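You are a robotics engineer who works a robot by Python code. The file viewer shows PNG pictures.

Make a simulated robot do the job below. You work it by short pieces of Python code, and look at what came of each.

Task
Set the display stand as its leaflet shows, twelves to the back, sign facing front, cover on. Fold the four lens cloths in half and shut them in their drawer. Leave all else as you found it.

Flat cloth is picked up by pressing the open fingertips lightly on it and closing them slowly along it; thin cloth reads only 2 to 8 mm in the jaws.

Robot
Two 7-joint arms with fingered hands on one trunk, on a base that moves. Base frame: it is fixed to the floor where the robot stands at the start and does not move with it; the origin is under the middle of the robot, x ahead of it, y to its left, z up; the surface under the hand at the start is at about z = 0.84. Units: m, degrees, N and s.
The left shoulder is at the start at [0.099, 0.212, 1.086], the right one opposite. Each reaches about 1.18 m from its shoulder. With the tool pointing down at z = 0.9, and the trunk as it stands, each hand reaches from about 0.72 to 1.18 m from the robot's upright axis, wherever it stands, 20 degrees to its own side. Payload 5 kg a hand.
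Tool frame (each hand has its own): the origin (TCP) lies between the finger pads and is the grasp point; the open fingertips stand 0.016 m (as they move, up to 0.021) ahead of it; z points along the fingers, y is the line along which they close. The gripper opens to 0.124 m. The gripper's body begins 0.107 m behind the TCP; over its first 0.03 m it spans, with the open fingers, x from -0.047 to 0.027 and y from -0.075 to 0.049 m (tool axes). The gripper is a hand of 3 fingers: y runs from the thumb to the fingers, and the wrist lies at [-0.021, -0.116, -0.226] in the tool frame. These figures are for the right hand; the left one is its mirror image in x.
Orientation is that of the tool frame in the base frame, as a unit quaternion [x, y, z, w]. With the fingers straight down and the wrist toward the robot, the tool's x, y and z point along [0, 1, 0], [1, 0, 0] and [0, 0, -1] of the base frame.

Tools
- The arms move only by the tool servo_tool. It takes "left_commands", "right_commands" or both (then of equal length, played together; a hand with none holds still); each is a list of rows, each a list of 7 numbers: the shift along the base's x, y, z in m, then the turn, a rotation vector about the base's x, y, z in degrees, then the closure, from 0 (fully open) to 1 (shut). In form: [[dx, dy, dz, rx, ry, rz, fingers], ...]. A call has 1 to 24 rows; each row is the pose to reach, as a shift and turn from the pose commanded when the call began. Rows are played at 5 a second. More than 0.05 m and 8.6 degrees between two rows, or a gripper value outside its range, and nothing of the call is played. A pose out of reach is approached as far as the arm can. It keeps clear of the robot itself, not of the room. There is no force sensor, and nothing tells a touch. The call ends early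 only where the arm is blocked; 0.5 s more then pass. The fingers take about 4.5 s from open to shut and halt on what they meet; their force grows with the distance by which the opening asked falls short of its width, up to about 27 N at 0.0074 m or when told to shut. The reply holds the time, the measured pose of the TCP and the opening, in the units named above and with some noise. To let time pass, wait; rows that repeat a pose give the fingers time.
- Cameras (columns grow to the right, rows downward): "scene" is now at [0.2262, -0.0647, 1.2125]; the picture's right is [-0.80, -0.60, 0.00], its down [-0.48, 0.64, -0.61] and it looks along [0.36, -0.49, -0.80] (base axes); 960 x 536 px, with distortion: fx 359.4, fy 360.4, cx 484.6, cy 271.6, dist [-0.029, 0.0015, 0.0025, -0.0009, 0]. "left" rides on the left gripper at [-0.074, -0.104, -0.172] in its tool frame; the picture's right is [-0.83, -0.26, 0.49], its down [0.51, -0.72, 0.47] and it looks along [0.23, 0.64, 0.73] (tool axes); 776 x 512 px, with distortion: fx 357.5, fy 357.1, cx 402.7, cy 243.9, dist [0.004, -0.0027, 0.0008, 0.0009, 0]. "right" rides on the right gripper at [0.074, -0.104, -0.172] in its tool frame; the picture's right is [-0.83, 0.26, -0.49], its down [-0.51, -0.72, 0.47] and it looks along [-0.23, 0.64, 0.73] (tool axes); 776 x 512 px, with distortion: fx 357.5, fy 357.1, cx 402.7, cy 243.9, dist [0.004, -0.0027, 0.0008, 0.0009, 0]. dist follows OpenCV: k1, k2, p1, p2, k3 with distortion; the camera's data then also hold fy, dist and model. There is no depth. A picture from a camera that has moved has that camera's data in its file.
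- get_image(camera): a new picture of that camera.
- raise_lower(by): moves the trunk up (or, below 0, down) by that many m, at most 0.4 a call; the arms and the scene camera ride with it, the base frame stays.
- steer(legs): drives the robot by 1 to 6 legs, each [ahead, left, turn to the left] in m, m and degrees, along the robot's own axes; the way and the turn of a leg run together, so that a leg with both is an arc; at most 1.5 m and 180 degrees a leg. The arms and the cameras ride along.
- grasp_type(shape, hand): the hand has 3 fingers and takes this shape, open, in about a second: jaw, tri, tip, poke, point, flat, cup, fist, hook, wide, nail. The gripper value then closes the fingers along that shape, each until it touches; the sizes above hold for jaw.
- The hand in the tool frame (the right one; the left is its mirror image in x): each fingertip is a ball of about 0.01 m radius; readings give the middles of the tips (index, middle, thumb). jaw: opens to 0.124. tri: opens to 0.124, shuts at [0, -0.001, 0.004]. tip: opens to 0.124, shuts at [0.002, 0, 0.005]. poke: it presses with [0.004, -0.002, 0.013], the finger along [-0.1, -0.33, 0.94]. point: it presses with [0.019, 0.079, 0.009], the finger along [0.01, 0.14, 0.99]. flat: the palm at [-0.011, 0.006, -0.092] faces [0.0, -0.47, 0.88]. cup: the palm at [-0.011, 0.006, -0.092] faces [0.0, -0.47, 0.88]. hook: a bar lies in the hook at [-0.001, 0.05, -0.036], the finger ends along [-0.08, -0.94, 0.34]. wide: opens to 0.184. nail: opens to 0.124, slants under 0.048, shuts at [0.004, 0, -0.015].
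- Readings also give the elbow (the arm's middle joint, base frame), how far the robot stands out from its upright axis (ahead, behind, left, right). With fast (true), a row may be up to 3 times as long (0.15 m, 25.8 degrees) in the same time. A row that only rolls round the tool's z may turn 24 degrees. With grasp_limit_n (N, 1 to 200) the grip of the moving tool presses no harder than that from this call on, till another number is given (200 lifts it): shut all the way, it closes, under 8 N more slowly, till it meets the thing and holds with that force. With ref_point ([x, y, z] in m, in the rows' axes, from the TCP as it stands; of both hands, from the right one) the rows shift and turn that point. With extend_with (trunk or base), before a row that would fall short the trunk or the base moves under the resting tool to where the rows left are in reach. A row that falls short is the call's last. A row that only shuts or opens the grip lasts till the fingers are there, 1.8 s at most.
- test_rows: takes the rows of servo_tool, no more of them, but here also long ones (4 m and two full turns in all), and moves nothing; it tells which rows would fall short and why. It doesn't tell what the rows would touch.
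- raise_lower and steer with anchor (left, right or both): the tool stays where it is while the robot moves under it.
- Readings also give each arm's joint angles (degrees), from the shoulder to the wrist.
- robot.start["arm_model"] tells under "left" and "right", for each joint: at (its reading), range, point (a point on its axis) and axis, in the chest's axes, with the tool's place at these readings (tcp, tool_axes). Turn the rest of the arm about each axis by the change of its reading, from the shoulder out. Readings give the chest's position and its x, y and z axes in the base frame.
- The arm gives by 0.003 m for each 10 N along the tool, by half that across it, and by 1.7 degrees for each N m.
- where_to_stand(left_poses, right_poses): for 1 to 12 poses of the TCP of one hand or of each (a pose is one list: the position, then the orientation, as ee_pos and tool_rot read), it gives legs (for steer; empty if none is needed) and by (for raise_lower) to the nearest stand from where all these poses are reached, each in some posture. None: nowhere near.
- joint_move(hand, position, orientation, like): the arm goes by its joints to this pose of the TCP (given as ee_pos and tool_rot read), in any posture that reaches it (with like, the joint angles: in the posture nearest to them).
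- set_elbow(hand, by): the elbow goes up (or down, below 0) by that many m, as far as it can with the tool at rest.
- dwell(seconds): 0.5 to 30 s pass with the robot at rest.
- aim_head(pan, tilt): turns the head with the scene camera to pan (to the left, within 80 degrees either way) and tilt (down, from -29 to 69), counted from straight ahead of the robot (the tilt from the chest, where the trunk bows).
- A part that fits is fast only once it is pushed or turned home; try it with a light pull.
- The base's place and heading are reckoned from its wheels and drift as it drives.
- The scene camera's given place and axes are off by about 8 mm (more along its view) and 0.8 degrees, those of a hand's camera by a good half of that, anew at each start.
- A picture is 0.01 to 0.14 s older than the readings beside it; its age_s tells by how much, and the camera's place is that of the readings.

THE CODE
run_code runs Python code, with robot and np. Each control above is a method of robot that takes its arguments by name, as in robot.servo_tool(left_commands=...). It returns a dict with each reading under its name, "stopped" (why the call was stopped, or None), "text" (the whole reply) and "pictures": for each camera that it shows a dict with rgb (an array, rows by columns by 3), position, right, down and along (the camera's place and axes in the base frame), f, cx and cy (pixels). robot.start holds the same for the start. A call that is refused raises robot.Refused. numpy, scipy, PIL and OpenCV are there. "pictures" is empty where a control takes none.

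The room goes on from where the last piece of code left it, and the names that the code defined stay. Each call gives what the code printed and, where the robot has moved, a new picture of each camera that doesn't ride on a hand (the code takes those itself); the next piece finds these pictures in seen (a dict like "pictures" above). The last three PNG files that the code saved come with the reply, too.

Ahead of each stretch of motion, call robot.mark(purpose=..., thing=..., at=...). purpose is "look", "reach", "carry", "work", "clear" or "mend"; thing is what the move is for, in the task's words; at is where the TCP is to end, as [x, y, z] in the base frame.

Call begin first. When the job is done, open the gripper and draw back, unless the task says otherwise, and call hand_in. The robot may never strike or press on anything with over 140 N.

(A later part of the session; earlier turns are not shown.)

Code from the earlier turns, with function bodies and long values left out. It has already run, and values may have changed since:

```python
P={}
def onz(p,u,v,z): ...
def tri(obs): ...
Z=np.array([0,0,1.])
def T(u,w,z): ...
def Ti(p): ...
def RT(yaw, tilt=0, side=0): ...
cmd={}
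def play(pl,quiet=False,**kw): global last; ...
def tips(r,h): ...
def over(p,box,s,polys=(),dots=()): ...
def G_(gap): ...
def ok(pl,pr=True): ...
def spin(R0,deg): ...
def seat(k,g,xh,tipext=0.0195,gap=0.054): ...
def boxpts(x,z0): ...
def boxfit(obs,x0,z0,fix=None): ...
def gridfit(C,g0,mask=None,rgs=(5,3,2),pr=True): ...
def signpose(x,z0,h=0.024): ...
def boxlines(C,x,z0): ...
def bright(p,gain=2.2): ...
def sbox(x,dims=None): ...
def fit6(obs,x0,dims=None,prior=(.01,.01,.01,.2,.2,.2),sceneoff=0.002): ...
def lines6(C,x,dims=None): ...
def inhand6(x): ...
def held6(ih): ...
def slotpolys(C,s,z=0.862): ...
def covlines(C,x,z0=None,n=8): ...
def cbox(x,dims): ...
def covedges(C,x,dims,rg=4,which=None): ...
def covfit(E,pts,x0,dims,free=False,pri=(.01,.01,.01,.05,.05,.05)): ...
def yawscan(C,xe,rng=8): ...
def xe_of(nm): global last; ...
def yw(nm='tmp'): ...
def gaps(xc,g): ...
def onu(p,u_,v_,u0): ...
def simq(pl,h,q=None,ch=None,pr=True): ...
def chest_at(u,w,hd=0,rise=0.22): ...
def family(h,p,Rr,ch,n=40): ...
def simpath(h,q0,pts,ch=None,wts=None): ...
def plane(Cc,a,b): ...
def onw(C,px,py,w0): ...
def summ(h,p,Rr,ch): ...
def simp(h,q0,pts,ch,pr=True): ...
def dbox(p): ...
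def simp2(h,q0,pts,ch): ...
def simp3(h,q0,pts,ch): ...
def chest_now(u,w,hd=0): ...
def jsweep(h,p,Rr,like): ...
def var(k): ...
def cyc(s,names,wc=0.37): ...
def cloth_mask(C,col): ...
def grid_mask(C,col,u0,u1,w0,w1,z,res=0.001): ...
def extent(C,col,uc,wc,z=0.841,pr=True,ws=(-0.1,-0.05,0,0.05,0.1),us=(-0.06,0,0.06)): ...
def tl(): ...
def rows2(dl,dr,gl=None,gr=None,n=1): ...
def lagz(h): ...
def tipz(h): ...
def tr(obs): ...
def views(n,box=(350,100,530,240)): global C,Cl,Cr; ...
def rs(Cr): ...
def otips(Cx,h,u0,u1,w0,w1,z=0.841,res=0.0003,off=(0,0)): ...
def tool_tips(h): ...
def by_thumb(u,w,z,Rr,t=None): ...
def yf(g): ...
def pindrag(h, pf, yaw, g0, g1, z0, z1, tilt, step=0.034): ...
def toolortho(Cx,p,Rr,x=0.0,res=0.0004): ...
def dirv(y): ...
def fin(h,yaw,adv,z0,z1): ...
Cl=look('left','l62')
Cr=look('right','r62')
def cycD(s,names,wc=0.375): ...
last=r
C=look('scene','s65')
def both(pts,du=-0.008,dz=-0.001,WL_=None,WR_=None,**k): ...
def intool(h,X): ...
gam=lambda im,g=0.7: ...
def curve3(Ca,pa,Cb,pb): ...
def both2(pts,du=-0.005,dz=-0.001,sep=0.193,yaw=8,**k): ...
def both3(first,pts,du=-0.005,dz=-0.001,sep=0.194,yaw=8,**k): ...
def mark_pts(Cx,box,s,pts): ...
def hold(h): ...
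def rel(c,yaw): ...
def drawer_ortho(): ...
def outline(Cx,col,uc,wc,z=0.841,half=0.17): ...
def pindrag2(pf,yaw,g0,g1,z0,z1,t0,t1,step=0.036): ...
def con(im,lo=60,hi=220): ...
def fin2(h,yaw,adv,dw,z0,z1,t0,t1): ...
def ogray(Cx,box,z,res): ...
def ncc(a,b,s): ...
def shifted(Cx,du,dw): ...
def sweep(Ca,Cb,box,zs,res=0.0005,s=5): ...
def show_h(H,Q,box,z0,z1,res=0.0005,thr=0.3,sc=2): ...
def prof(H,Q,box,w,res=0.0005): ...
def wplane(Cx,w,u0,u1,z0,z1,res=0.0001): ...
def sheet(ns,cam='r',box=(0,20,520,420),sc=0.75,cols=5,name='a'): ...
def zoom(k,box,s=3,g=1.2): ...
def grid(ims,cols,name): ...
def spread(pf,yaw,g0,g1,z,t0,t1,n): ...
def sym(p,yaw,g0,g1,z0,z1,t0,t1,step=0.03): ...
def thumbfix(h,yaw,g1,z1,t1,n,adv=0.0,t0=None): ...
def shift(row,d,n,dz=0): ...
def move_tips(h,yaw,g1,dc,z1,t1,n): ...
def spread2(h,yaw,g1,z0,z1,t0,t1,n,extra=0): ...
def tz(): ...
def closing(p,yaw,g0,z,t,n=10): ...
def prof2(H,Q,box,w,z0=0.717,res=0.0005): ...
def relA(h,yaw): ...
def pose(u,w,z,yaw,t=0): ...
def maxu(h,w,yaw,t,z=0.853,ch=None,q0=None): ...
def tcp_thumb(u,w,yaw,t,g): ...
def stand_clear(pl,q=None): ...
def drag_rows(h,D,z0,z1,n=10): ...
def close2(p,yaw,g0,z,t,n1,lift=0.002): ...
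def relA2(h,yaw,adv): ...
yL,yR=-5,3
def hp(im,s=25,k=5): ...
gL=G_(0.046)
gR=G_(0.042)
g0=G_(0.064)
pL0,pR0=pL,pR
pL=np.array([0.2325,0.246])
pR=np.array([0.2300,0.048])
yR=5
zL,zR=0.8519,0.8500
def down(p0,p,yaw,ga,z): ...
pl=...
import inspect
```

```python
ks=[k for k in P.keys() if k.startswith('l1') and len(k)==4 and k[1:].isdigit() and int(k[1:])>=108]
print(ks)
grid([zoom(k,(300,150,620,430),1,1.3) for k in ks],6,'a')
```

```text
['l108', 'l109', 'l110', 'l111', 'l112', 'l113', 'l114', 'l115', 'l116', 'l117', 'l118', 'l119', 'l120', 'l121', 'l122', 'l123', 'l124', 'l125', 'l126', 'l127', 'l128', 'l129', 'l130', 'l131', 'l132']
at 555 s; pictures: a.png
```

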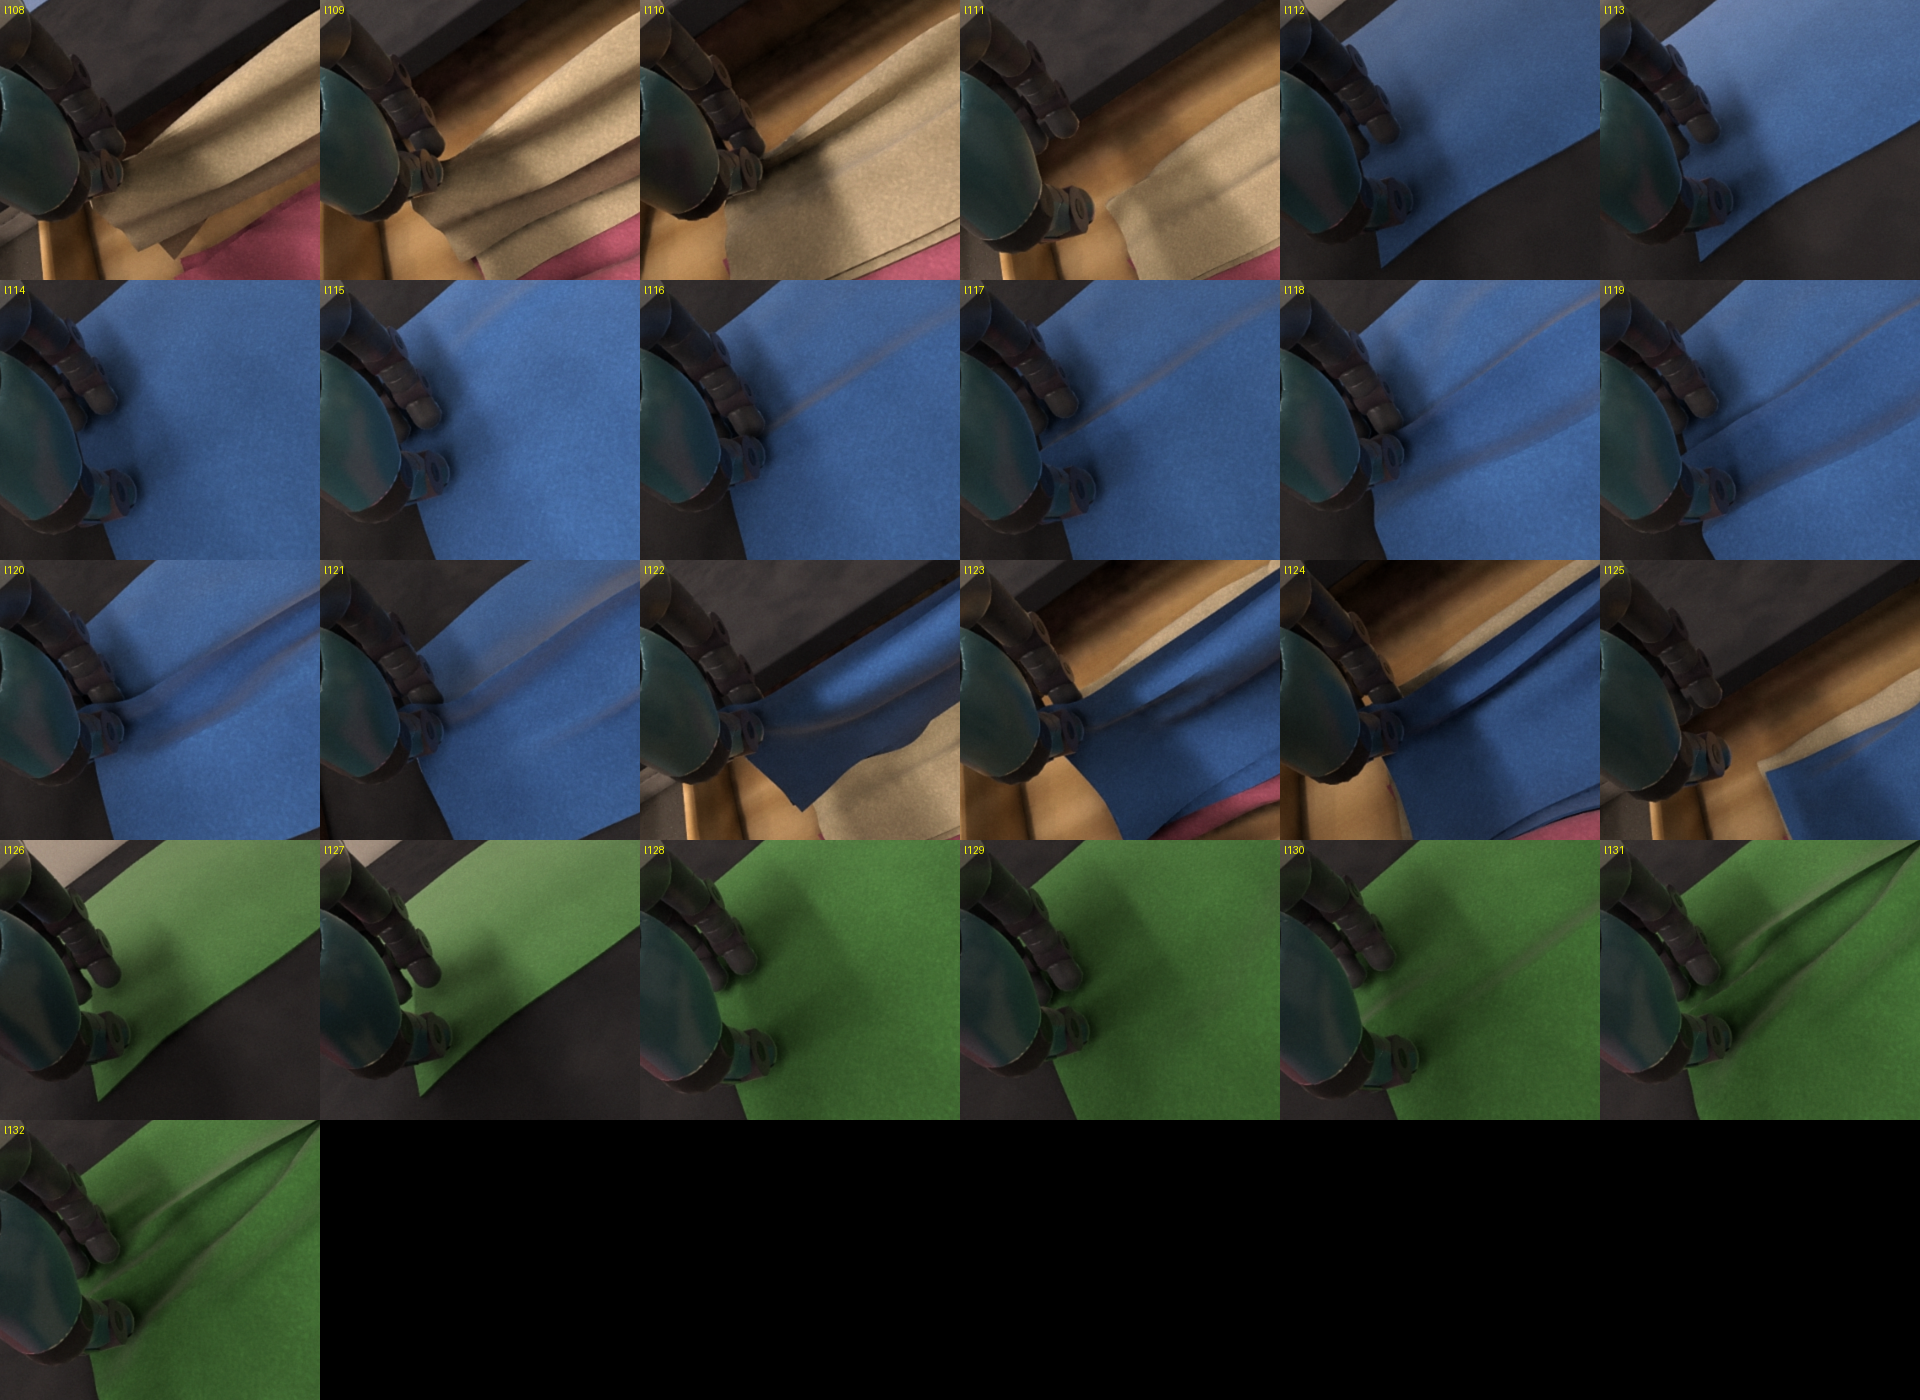

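```python
print(G_(0.052),G_(0.058))
pL=np.array([0.229,0.246])
g0=G_(0.056)
robot.mark(purpose='reach',thing='green lens cloth',at=T(*pL,0.8515).tolist())
Ls=[(T(0.2325,0.246,0.858),RT(yL,-0.2),0.79),(T(0.231,0.246,0.863),RT(yL,-0.2),0.70),(T(*pL,0.864),RT(yL,-0.2),0.61),(T(*pL,0.863),RT(yL,-0.2),g0),(T(*pL,0.859),RT(yL,-0.2),g0),(T(*pL,0.855),RT(yL,-0.2),g0),(T(*pL,0.8525),RT(yL,-0.2),g0)]
r=play({'left':Ls},quiet=True); tz(); views(133,(480,50,660,160))
```

```text
0.5823293172690763 0.5341365461847389
left lag [-1.   1.8  1.8] z 0.8543 gap 0.0544 h I,M,T [ 9.6  9.2 10.9] toolz [4.5 4.9 3.6] tooly [ 36.8  37.3 -39.3] u [0.2638 0.2666 0.1889]
right lag [-0.5  0.1  3.4] z 0.8530 gap 0.0176 h I,M,T [ 9.5  7.4 10.2] toolz [3.4 5.6 2.9] tooly [ 16.3  20.3 -17.2] u [0.245  0.2511 0.2123]
at 557 s; pictures: scene, a.png, b.png
```

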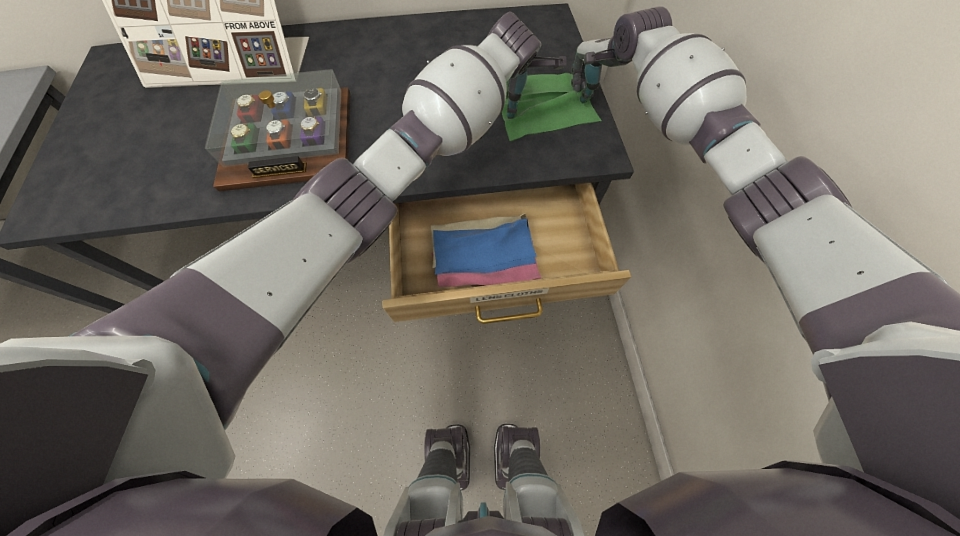

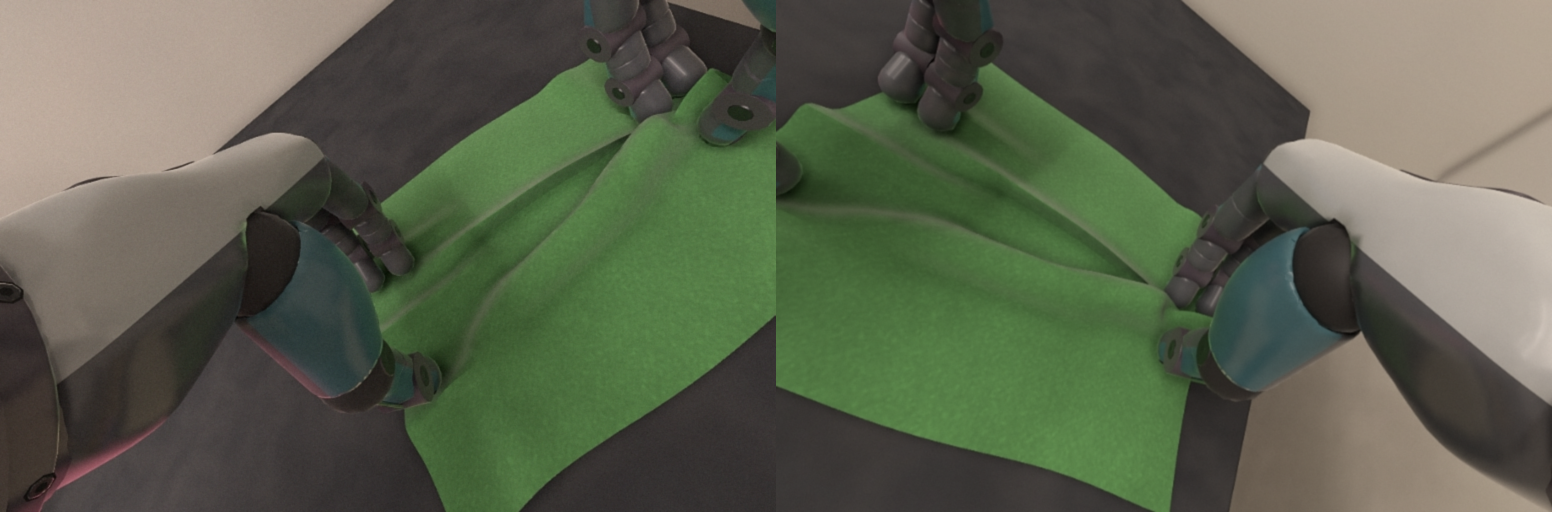

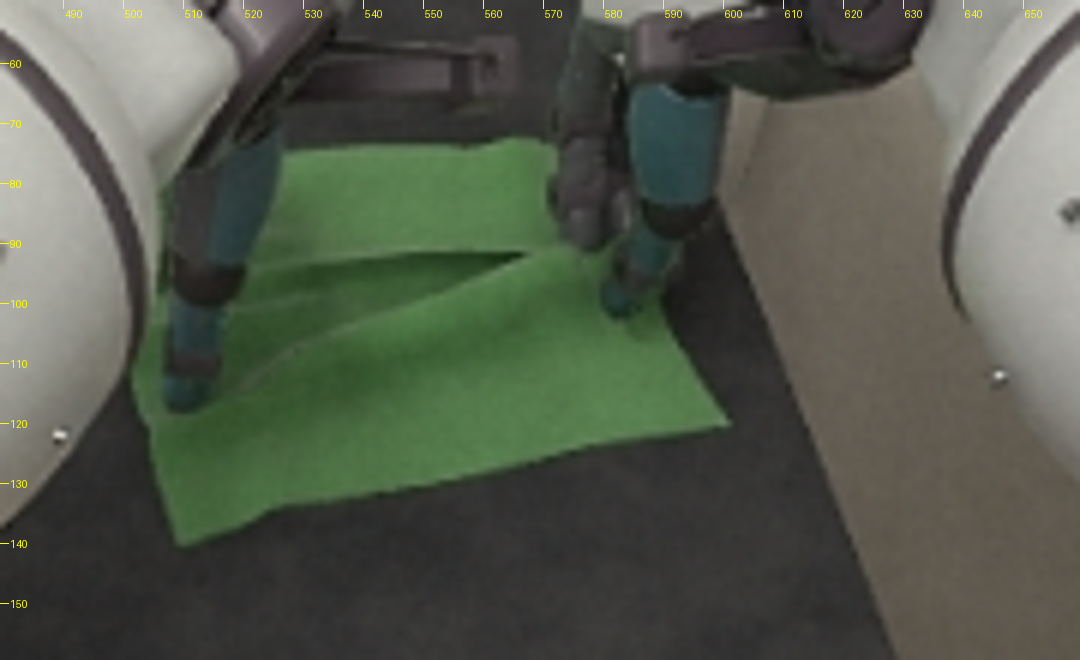

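```python
robot.mark(purpose='reach',thing='green lens cloth',at=T(*pL,0.854).tolist())
A=close2(pL,yL,g0,0.8520,-0.2,8); B=close2(pR,yR,0.79,0.8496,-0.2,8)
r=play({'left':A,'right':B},quiet=True,grasp_limit_n=16); tz(); views(134,(480,50,660,160))
```

```text
left lag [-1.1  1.9  0.6] z 0.8546 gap 0.0094 h I,M,T [10.6 11.5 13.5] toolz [3.9 3.  1.1] tooly [12.  12.1 -4.6] u [0.239  0.2413 0.2231]
right lag [-0.4  0.1  2.6] z 0.8542 gap 0.0101 h I,M,T [ 9.5 10.6 13.3] toolz [4.6 3.6 0.9] tooly [12.4 13.5 -7.5] u [0.2412 0.2443 0.2221]
at 562 s; pictures: scene, a.png, b.png
```

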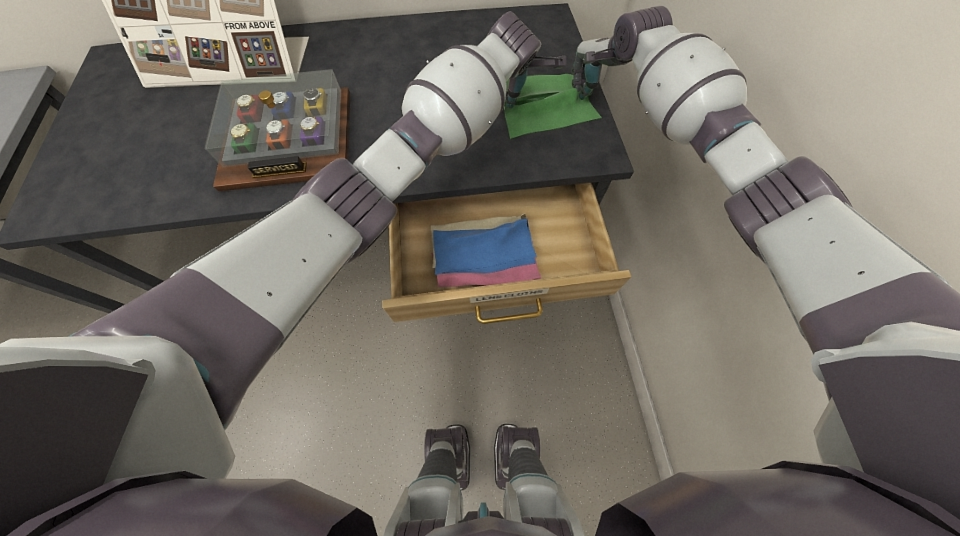

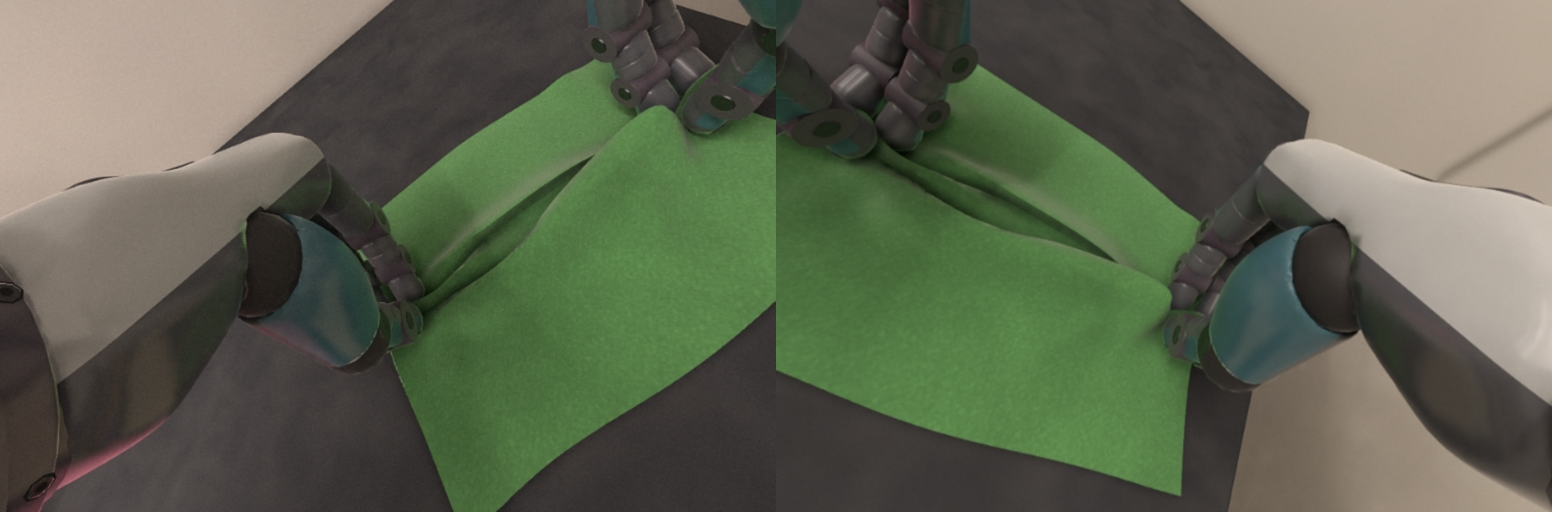

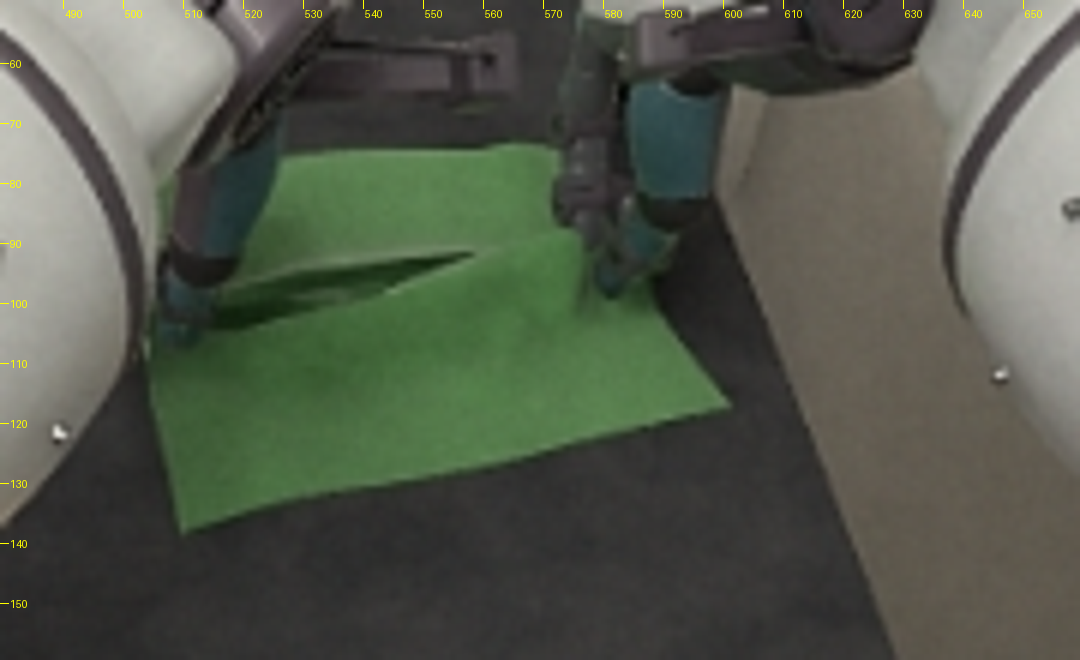

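```python
robot.mark(purpose='carry',thing='green lens cloth',at=(cmd['left'][0]+0.03*Z).tolist())
r=play(rows2(0.03*Z,0.03*Z,n=4),quiet=True); tz(); views(135,(480,40,660,160))
```

```text
left lag [-1.1  1.9 -0.7] z 0.8833 gap 0.0047 h I,M,T [39.3 39.7 41.5] toolz [3.9 3.5 1.8] tooly [12.  10.  -4.3] u [0.239  0.2392 0.2235]
right lag [-0.5  0.   1.5] z 0.8831 gap 0.0101 h I,M,T [38.4 39.5 42.2] toolz [4.6 3.6 0.9] tooly [12.4 13.5 -7.5] u [0.2411 0.2442 0.222 ]
at 563 s; pictures: scene, a.png, b.png
```

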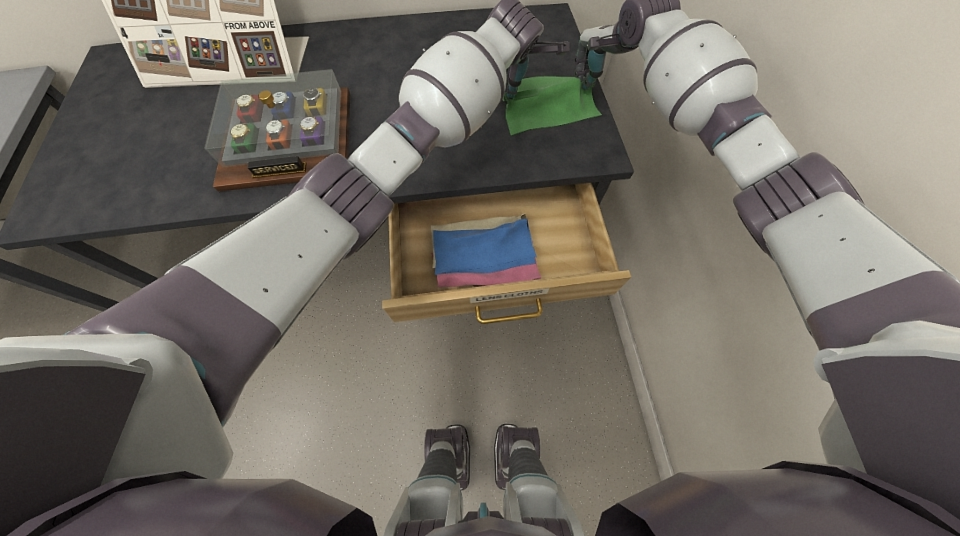

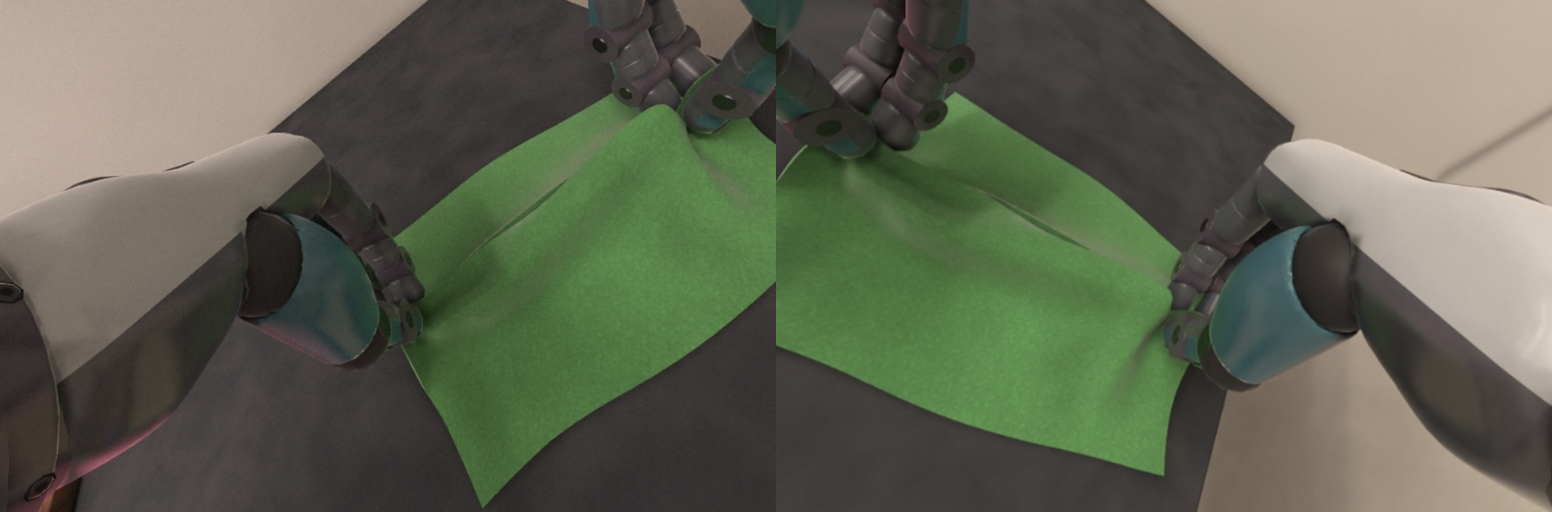

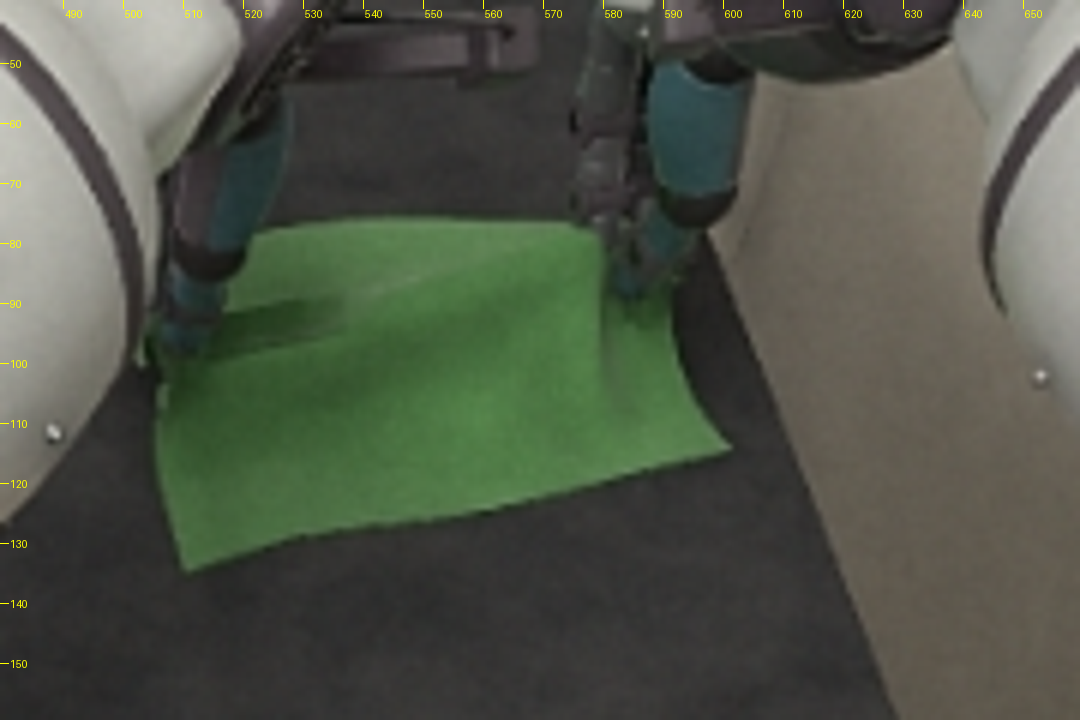

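```python
grid([zoom('r134',(0,40,200,240),5,1.8),zoom('r135',(0,40,200,240),5,1.8),zoom('l134',(340,230,500,390),6,1.8),zoom('l135',(340,230,500,390),6,1.8)],2,'a')
```

```text
at 563 s; pictures: a.png
```

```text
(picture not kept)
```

```python
grid([zoom('r134',(0,40,200,240),4,0.55),zoom('r135',(0,40,200,240),4,0.55),zoom('l134',(340,230,500,390),5,0.55),zoom('l135',(340,230,500,390),5,0.55)],2,'a')
```

```text
at 563 s; pictures: a.png
```

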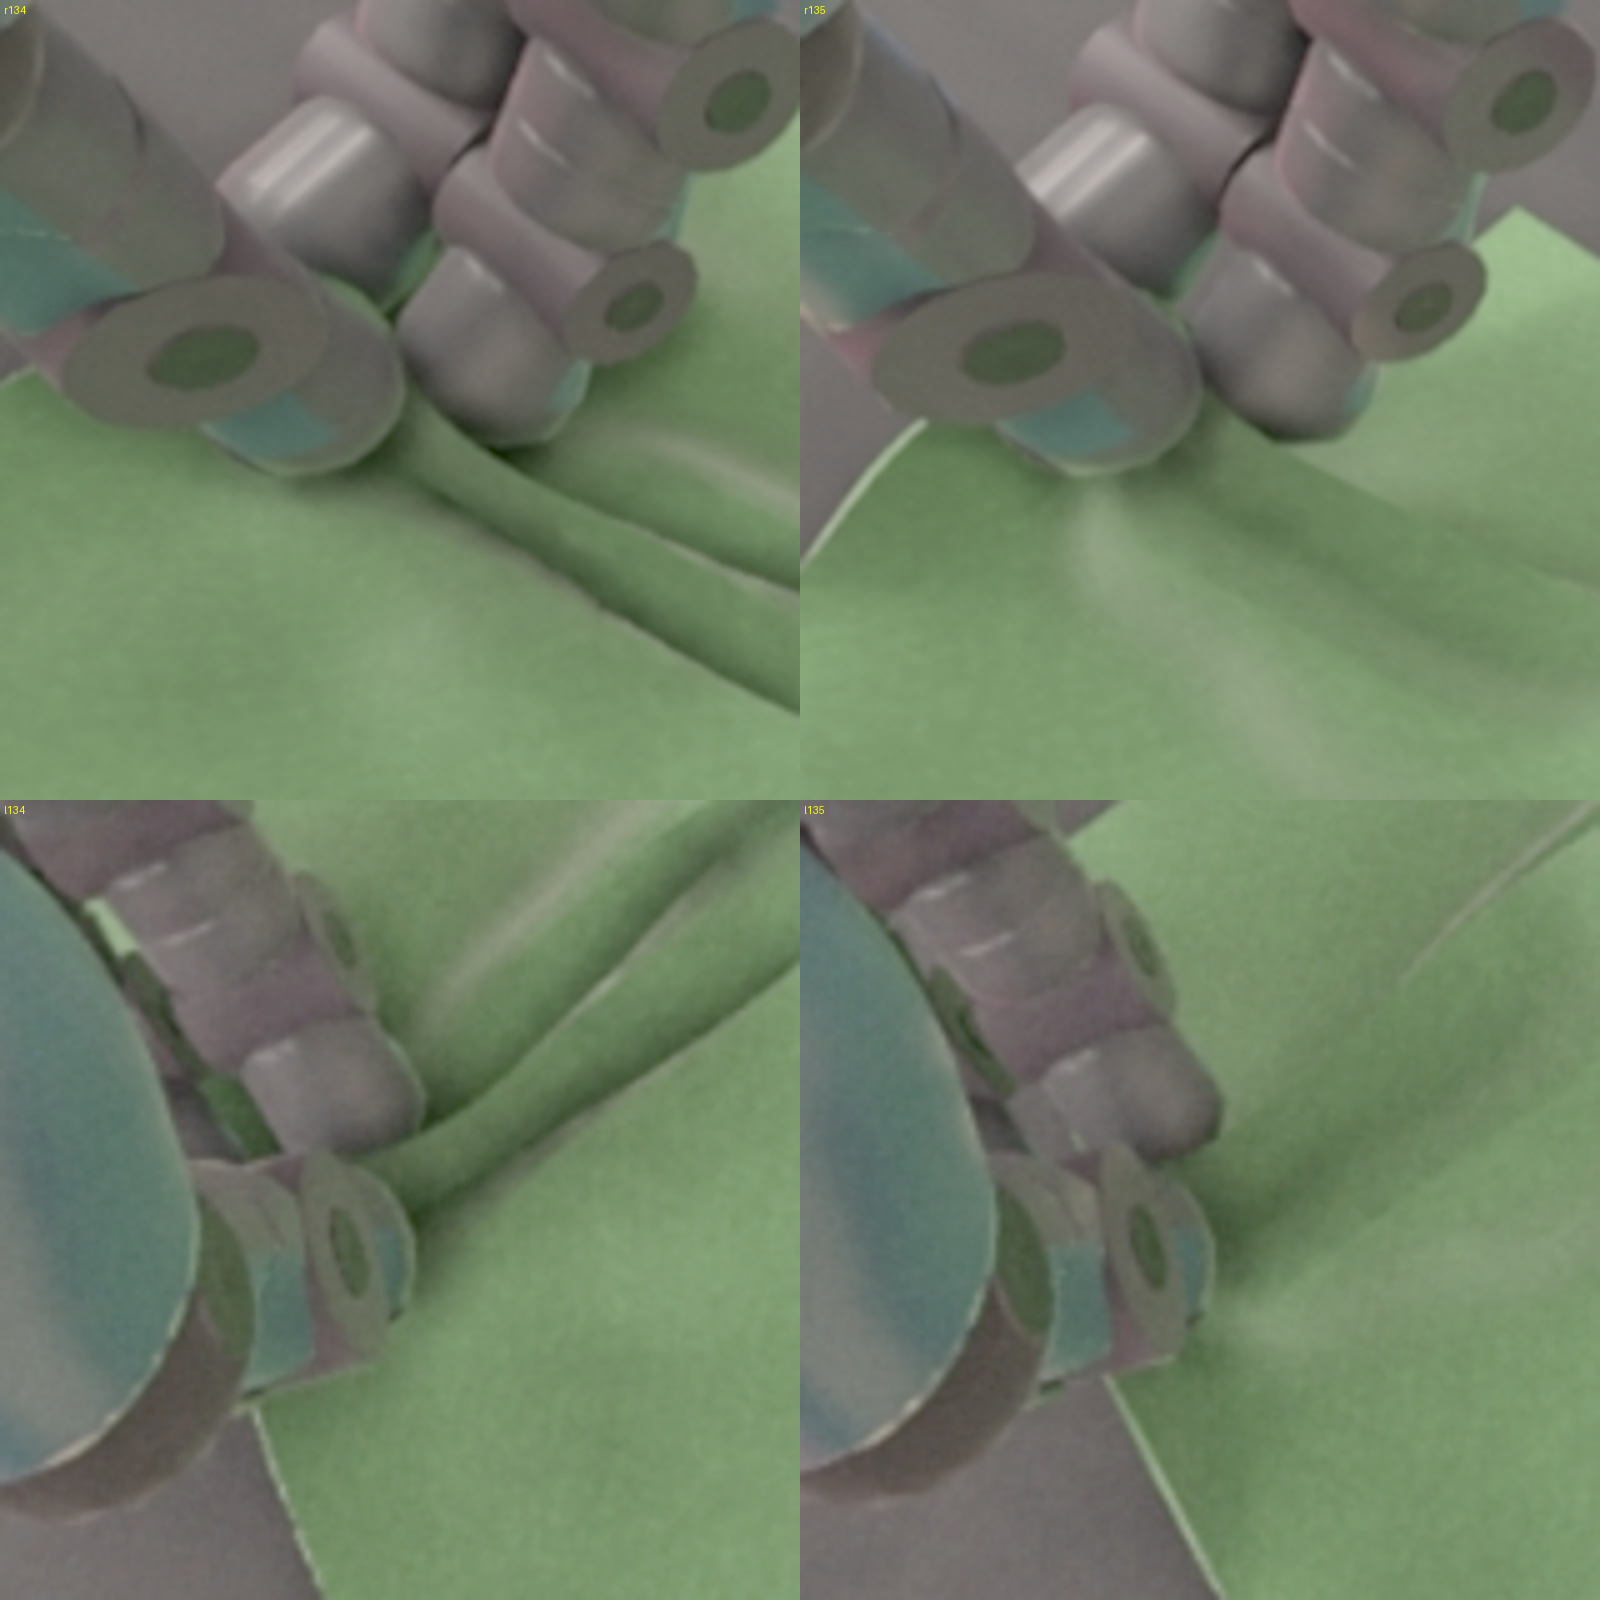

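```python
robot.mark(purpose='mend',thing='green lens cloth',at=T(*pL,0.855).tolist())
Rl=RT(yL,-0.2)
Ls=[(T(0.231,0.246,0.880),Rl,1.0),(T(0.231,0.246,0.878),Rl,0.9),(T(0.231,0.246,0.876),Rl,0.8),(T(0.231,0.246,0.873),Rl,0.70),(T(0.231,0.246,0.868),Rl,0.66),(T(0.231,0.246,0.863),Rl,0.66),(T(0.231,0.246,0.858),Rl,0.66),(T(0.231,0.246,0.8545),Rl,0.66)]
r=play({'left':Ls},quiet=True); tz(); views(136,(480,40,660,160))
grid([zoom('r136',(0,20,260,280),3,0.6),zoom('l136',(320,170,580,430),3,0.6)],2,'c')
```

```text
left lag [-1.7  1.1  0.4] z 0.8549 gap 0.0396 h I,M,T [ 9.5 10.2 10.4] toolz [5.2 4.5 4.7] tooly [ 31.7  30.  -32.3] u [0.26   0.2606 0.1971]
right lag [-0.6  0.   1.7] z 0.8833 gap 0.0101 h I,M,T [38.6 39.7 42.4] toolz [4.6 3.6 0.9] tooly [12.4 13.5 -7.5] u [0.241  0.2441 0.2219]
at 565 s; pictures: scene, a.png, b.png, c.png
```

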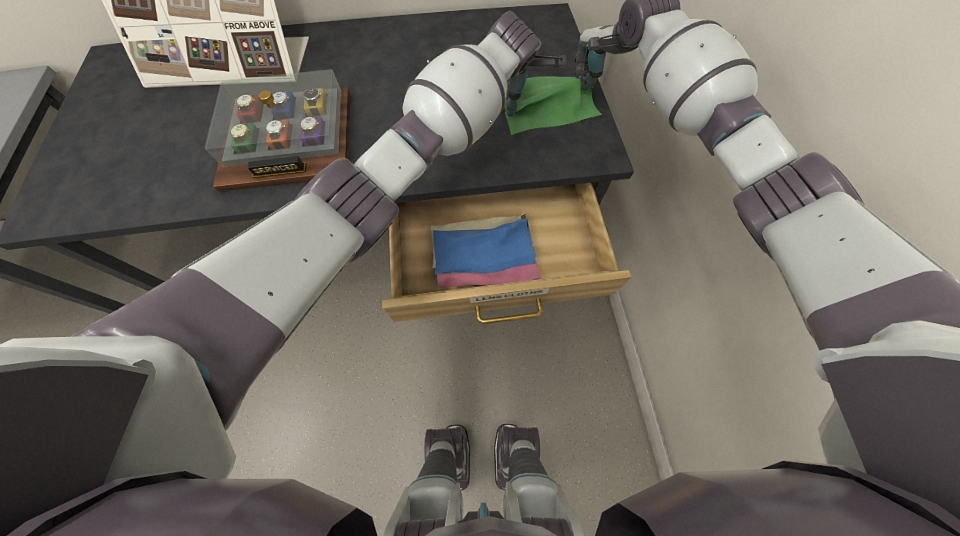

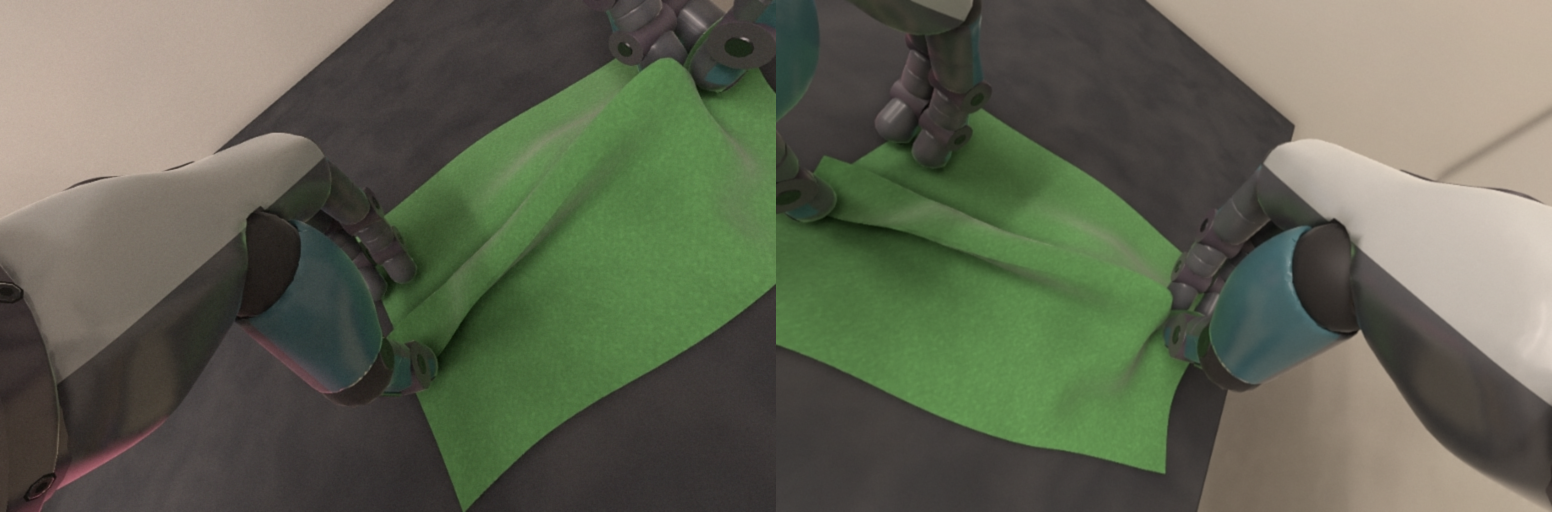

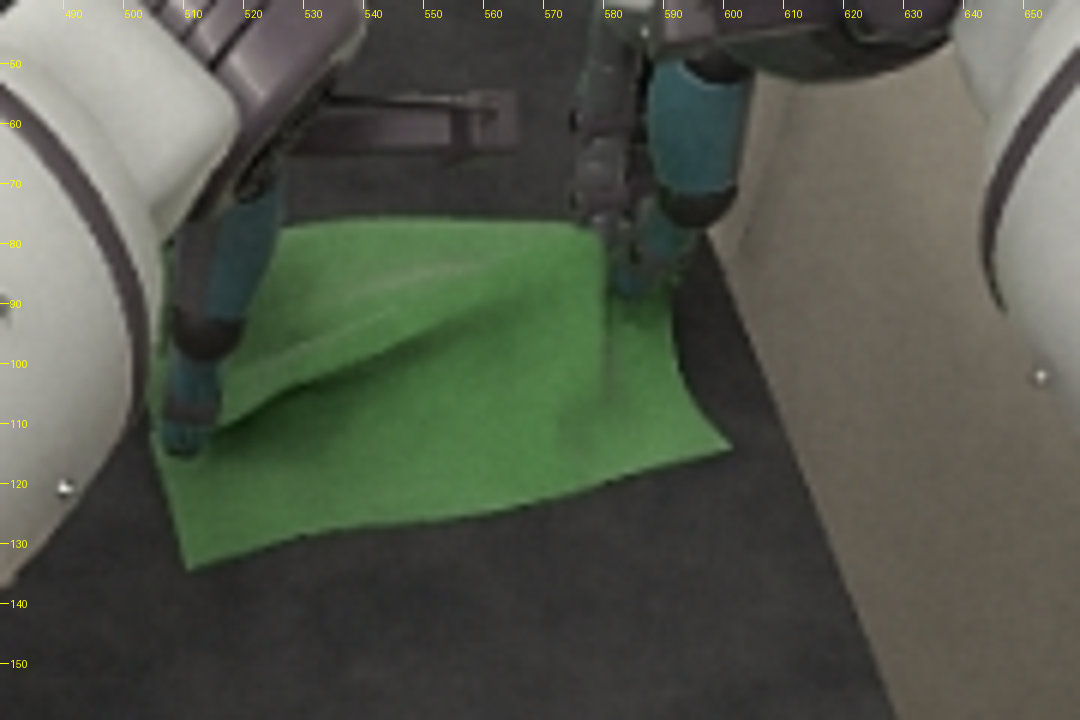

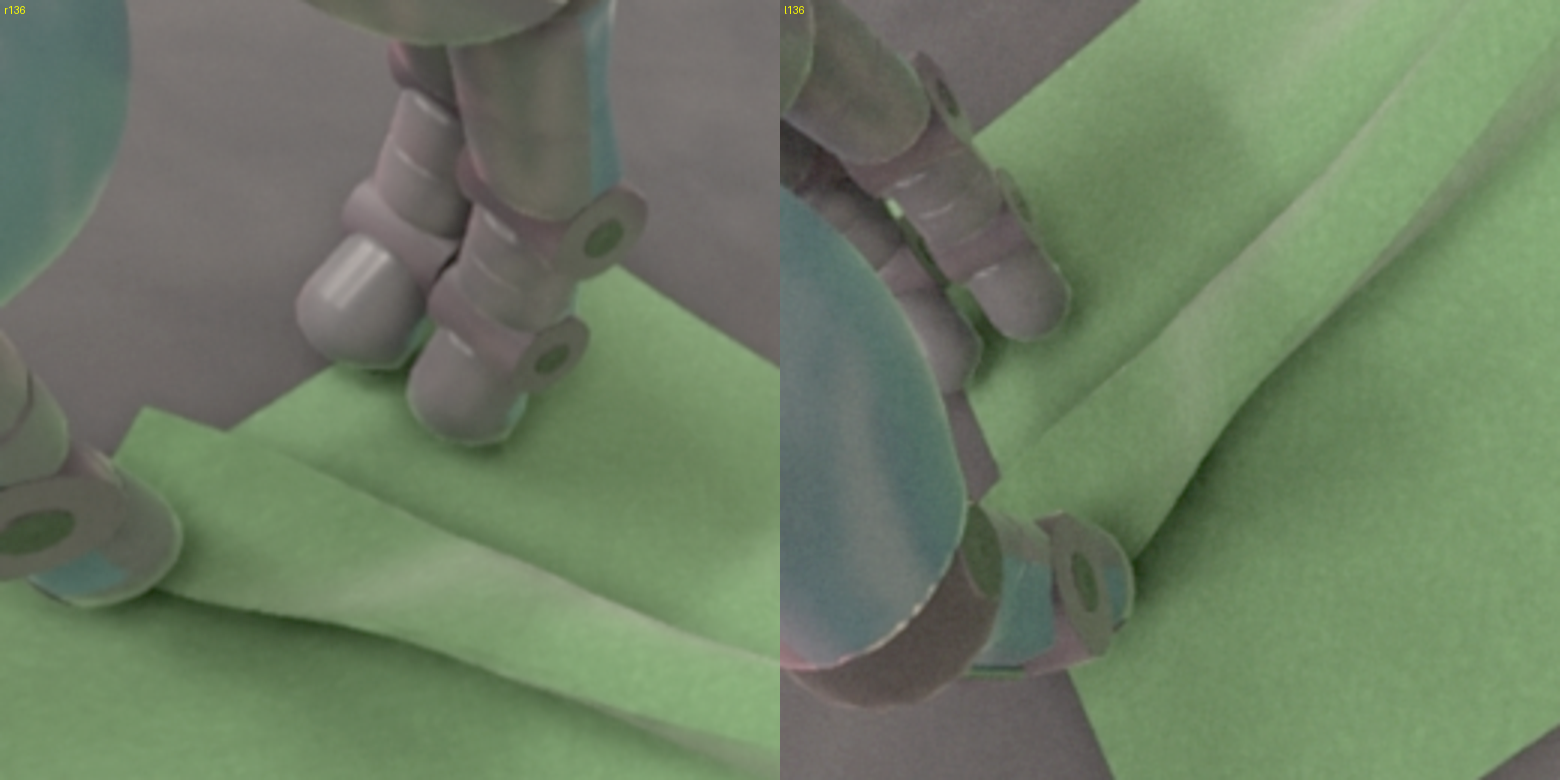

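```python
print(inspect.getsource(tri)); 
print('top far corner',tri([(Cl,(388.3,335.7)),(rs(Cr),(48.3,155))]))
for nm,px in (('far-left corner',(205,108)),('edge pt',(77,163)),('edge pt2',(108,143))):
    print(nm,np.round(Ti(onz(rs(Cr),px,0.841)),4))
print('near-left corner',np.round(Ti(onz(C,(510.7,134.5),0.841)),4),'near right',np.round(Ti(onz(C,(601.5,114.3),0.841)),4))
print([np.round(Ti(t),4) for t in tips(last,'left')])
```

```text
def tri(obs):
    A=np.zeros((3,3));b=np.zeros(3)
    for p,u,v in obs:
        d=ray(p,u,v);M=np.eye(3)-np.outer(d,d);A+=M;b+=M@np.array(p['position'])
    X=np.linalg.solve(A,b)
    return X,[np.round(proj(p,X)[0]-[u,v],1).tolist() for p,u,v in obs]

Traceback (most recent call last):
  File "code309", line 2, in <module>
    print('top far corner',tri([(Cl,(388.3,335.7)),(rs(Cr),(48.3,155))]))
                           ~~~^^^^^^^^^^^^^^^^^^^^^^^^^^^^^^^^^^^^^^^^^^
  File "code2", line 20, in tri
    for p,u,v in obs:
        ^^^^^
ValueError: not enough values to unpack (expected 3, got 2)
at 565 s; pictures: none, as the robot has not moved
```

```python
X,e=tri([(Cl,388.3,335.7),(rs(Cr),48.3,155)]);print('top far corner',np.round(Ti(X),4),e)
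for nm,px in (('far-left corner',(205,108)),('edge pt',(77,163)),('edge pt2',(108,143)),('near fold at thumb',(54,217))):
    print(nm,np.round(Ti(onz(rs(Cr),*px,0.841)),4))
print('near-left corner',np.round(Ti(onz(C,510.7,134.5,0.841)),4),'near right',np.round(Ti(onz(C,601.5,114.3,0.841)),4))
print([np.round(Ti(t),4) for t in tips(last,'left')])
```

```text
top far corner [0.215  0.2552 0.862 ] [[1.0, 0.7], [0.3, -1.4]]
far-left corner [0.318  0.2464 0.841 ]
edge pt [0.2288 0.2576 0.841 ]
edge pt2 [0.2501 0.2588 0.841 ]
near fold at thumb [0.1973 0.2395 0.841 ]
near-left corner [0.1293 0.2621 0.841 ] near right [0.1653 0.0174 0.841 ]
[array([0.26  , 0.2353, 0.8495]), array([0.2606, 0.2602, 0.8502]), array([0.1971, 0.2503, 0.8504])]
at 565 s; pictures: none, as the robot has not moved
```

```python
pL=np.array([0.2215,0.240])
robot.mark(purpose='mend',thing='green lens cloth',at=T(*pL,0.854).tolist())
Ls=[(T(0.2295,0.2425,0.8550),Rl,0.68),(T(0.228,0.240,0.8545),Rl,0.70),(T(0.226,0.240,0.8532),Rl,0.73),(T(0.224,0.240,0.8526),Rl,0.76),(T(*pL,0.8524),Rl,0.79)]
Ls+=[(T(*pL,0.8524+0.0015*min(1,(i+1)/4)),Rl,g) for i,g in enumerate((0.82,0.85,0.88,0.91,0.94,0.97,1.0,1.0,1.0))]
r=play({'left':Ls},quiet=True); tz(); views(137,(480,40,660,160))
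grid([zoom('r137',(0,20,260,280),3,0.6),zoom('l137',(320,170,580,430),3,0.6)],2,'c')
```

```text
left lag [-1.1  0.9  1.1] z 0.8550 gap 0.0061 h I,M,T [11.1 11.7 14.2] toolz [3.8 3.2 0.8] tooly [11.7  8.8 -6.3] u [0.2312 0.2305 0.2141]
right lag [-0.9  0.2  1.4] z 0.8830 gap 0.0101 h I,M,T [38.3 39.4 42.1] toolz [4.6 3.6 0.9] tooly [12.4 13.5 -7.5] u [0.2406 0.2437 0.2215]
at 569 s; pictures: scene, a.png, b.png, c.png
```

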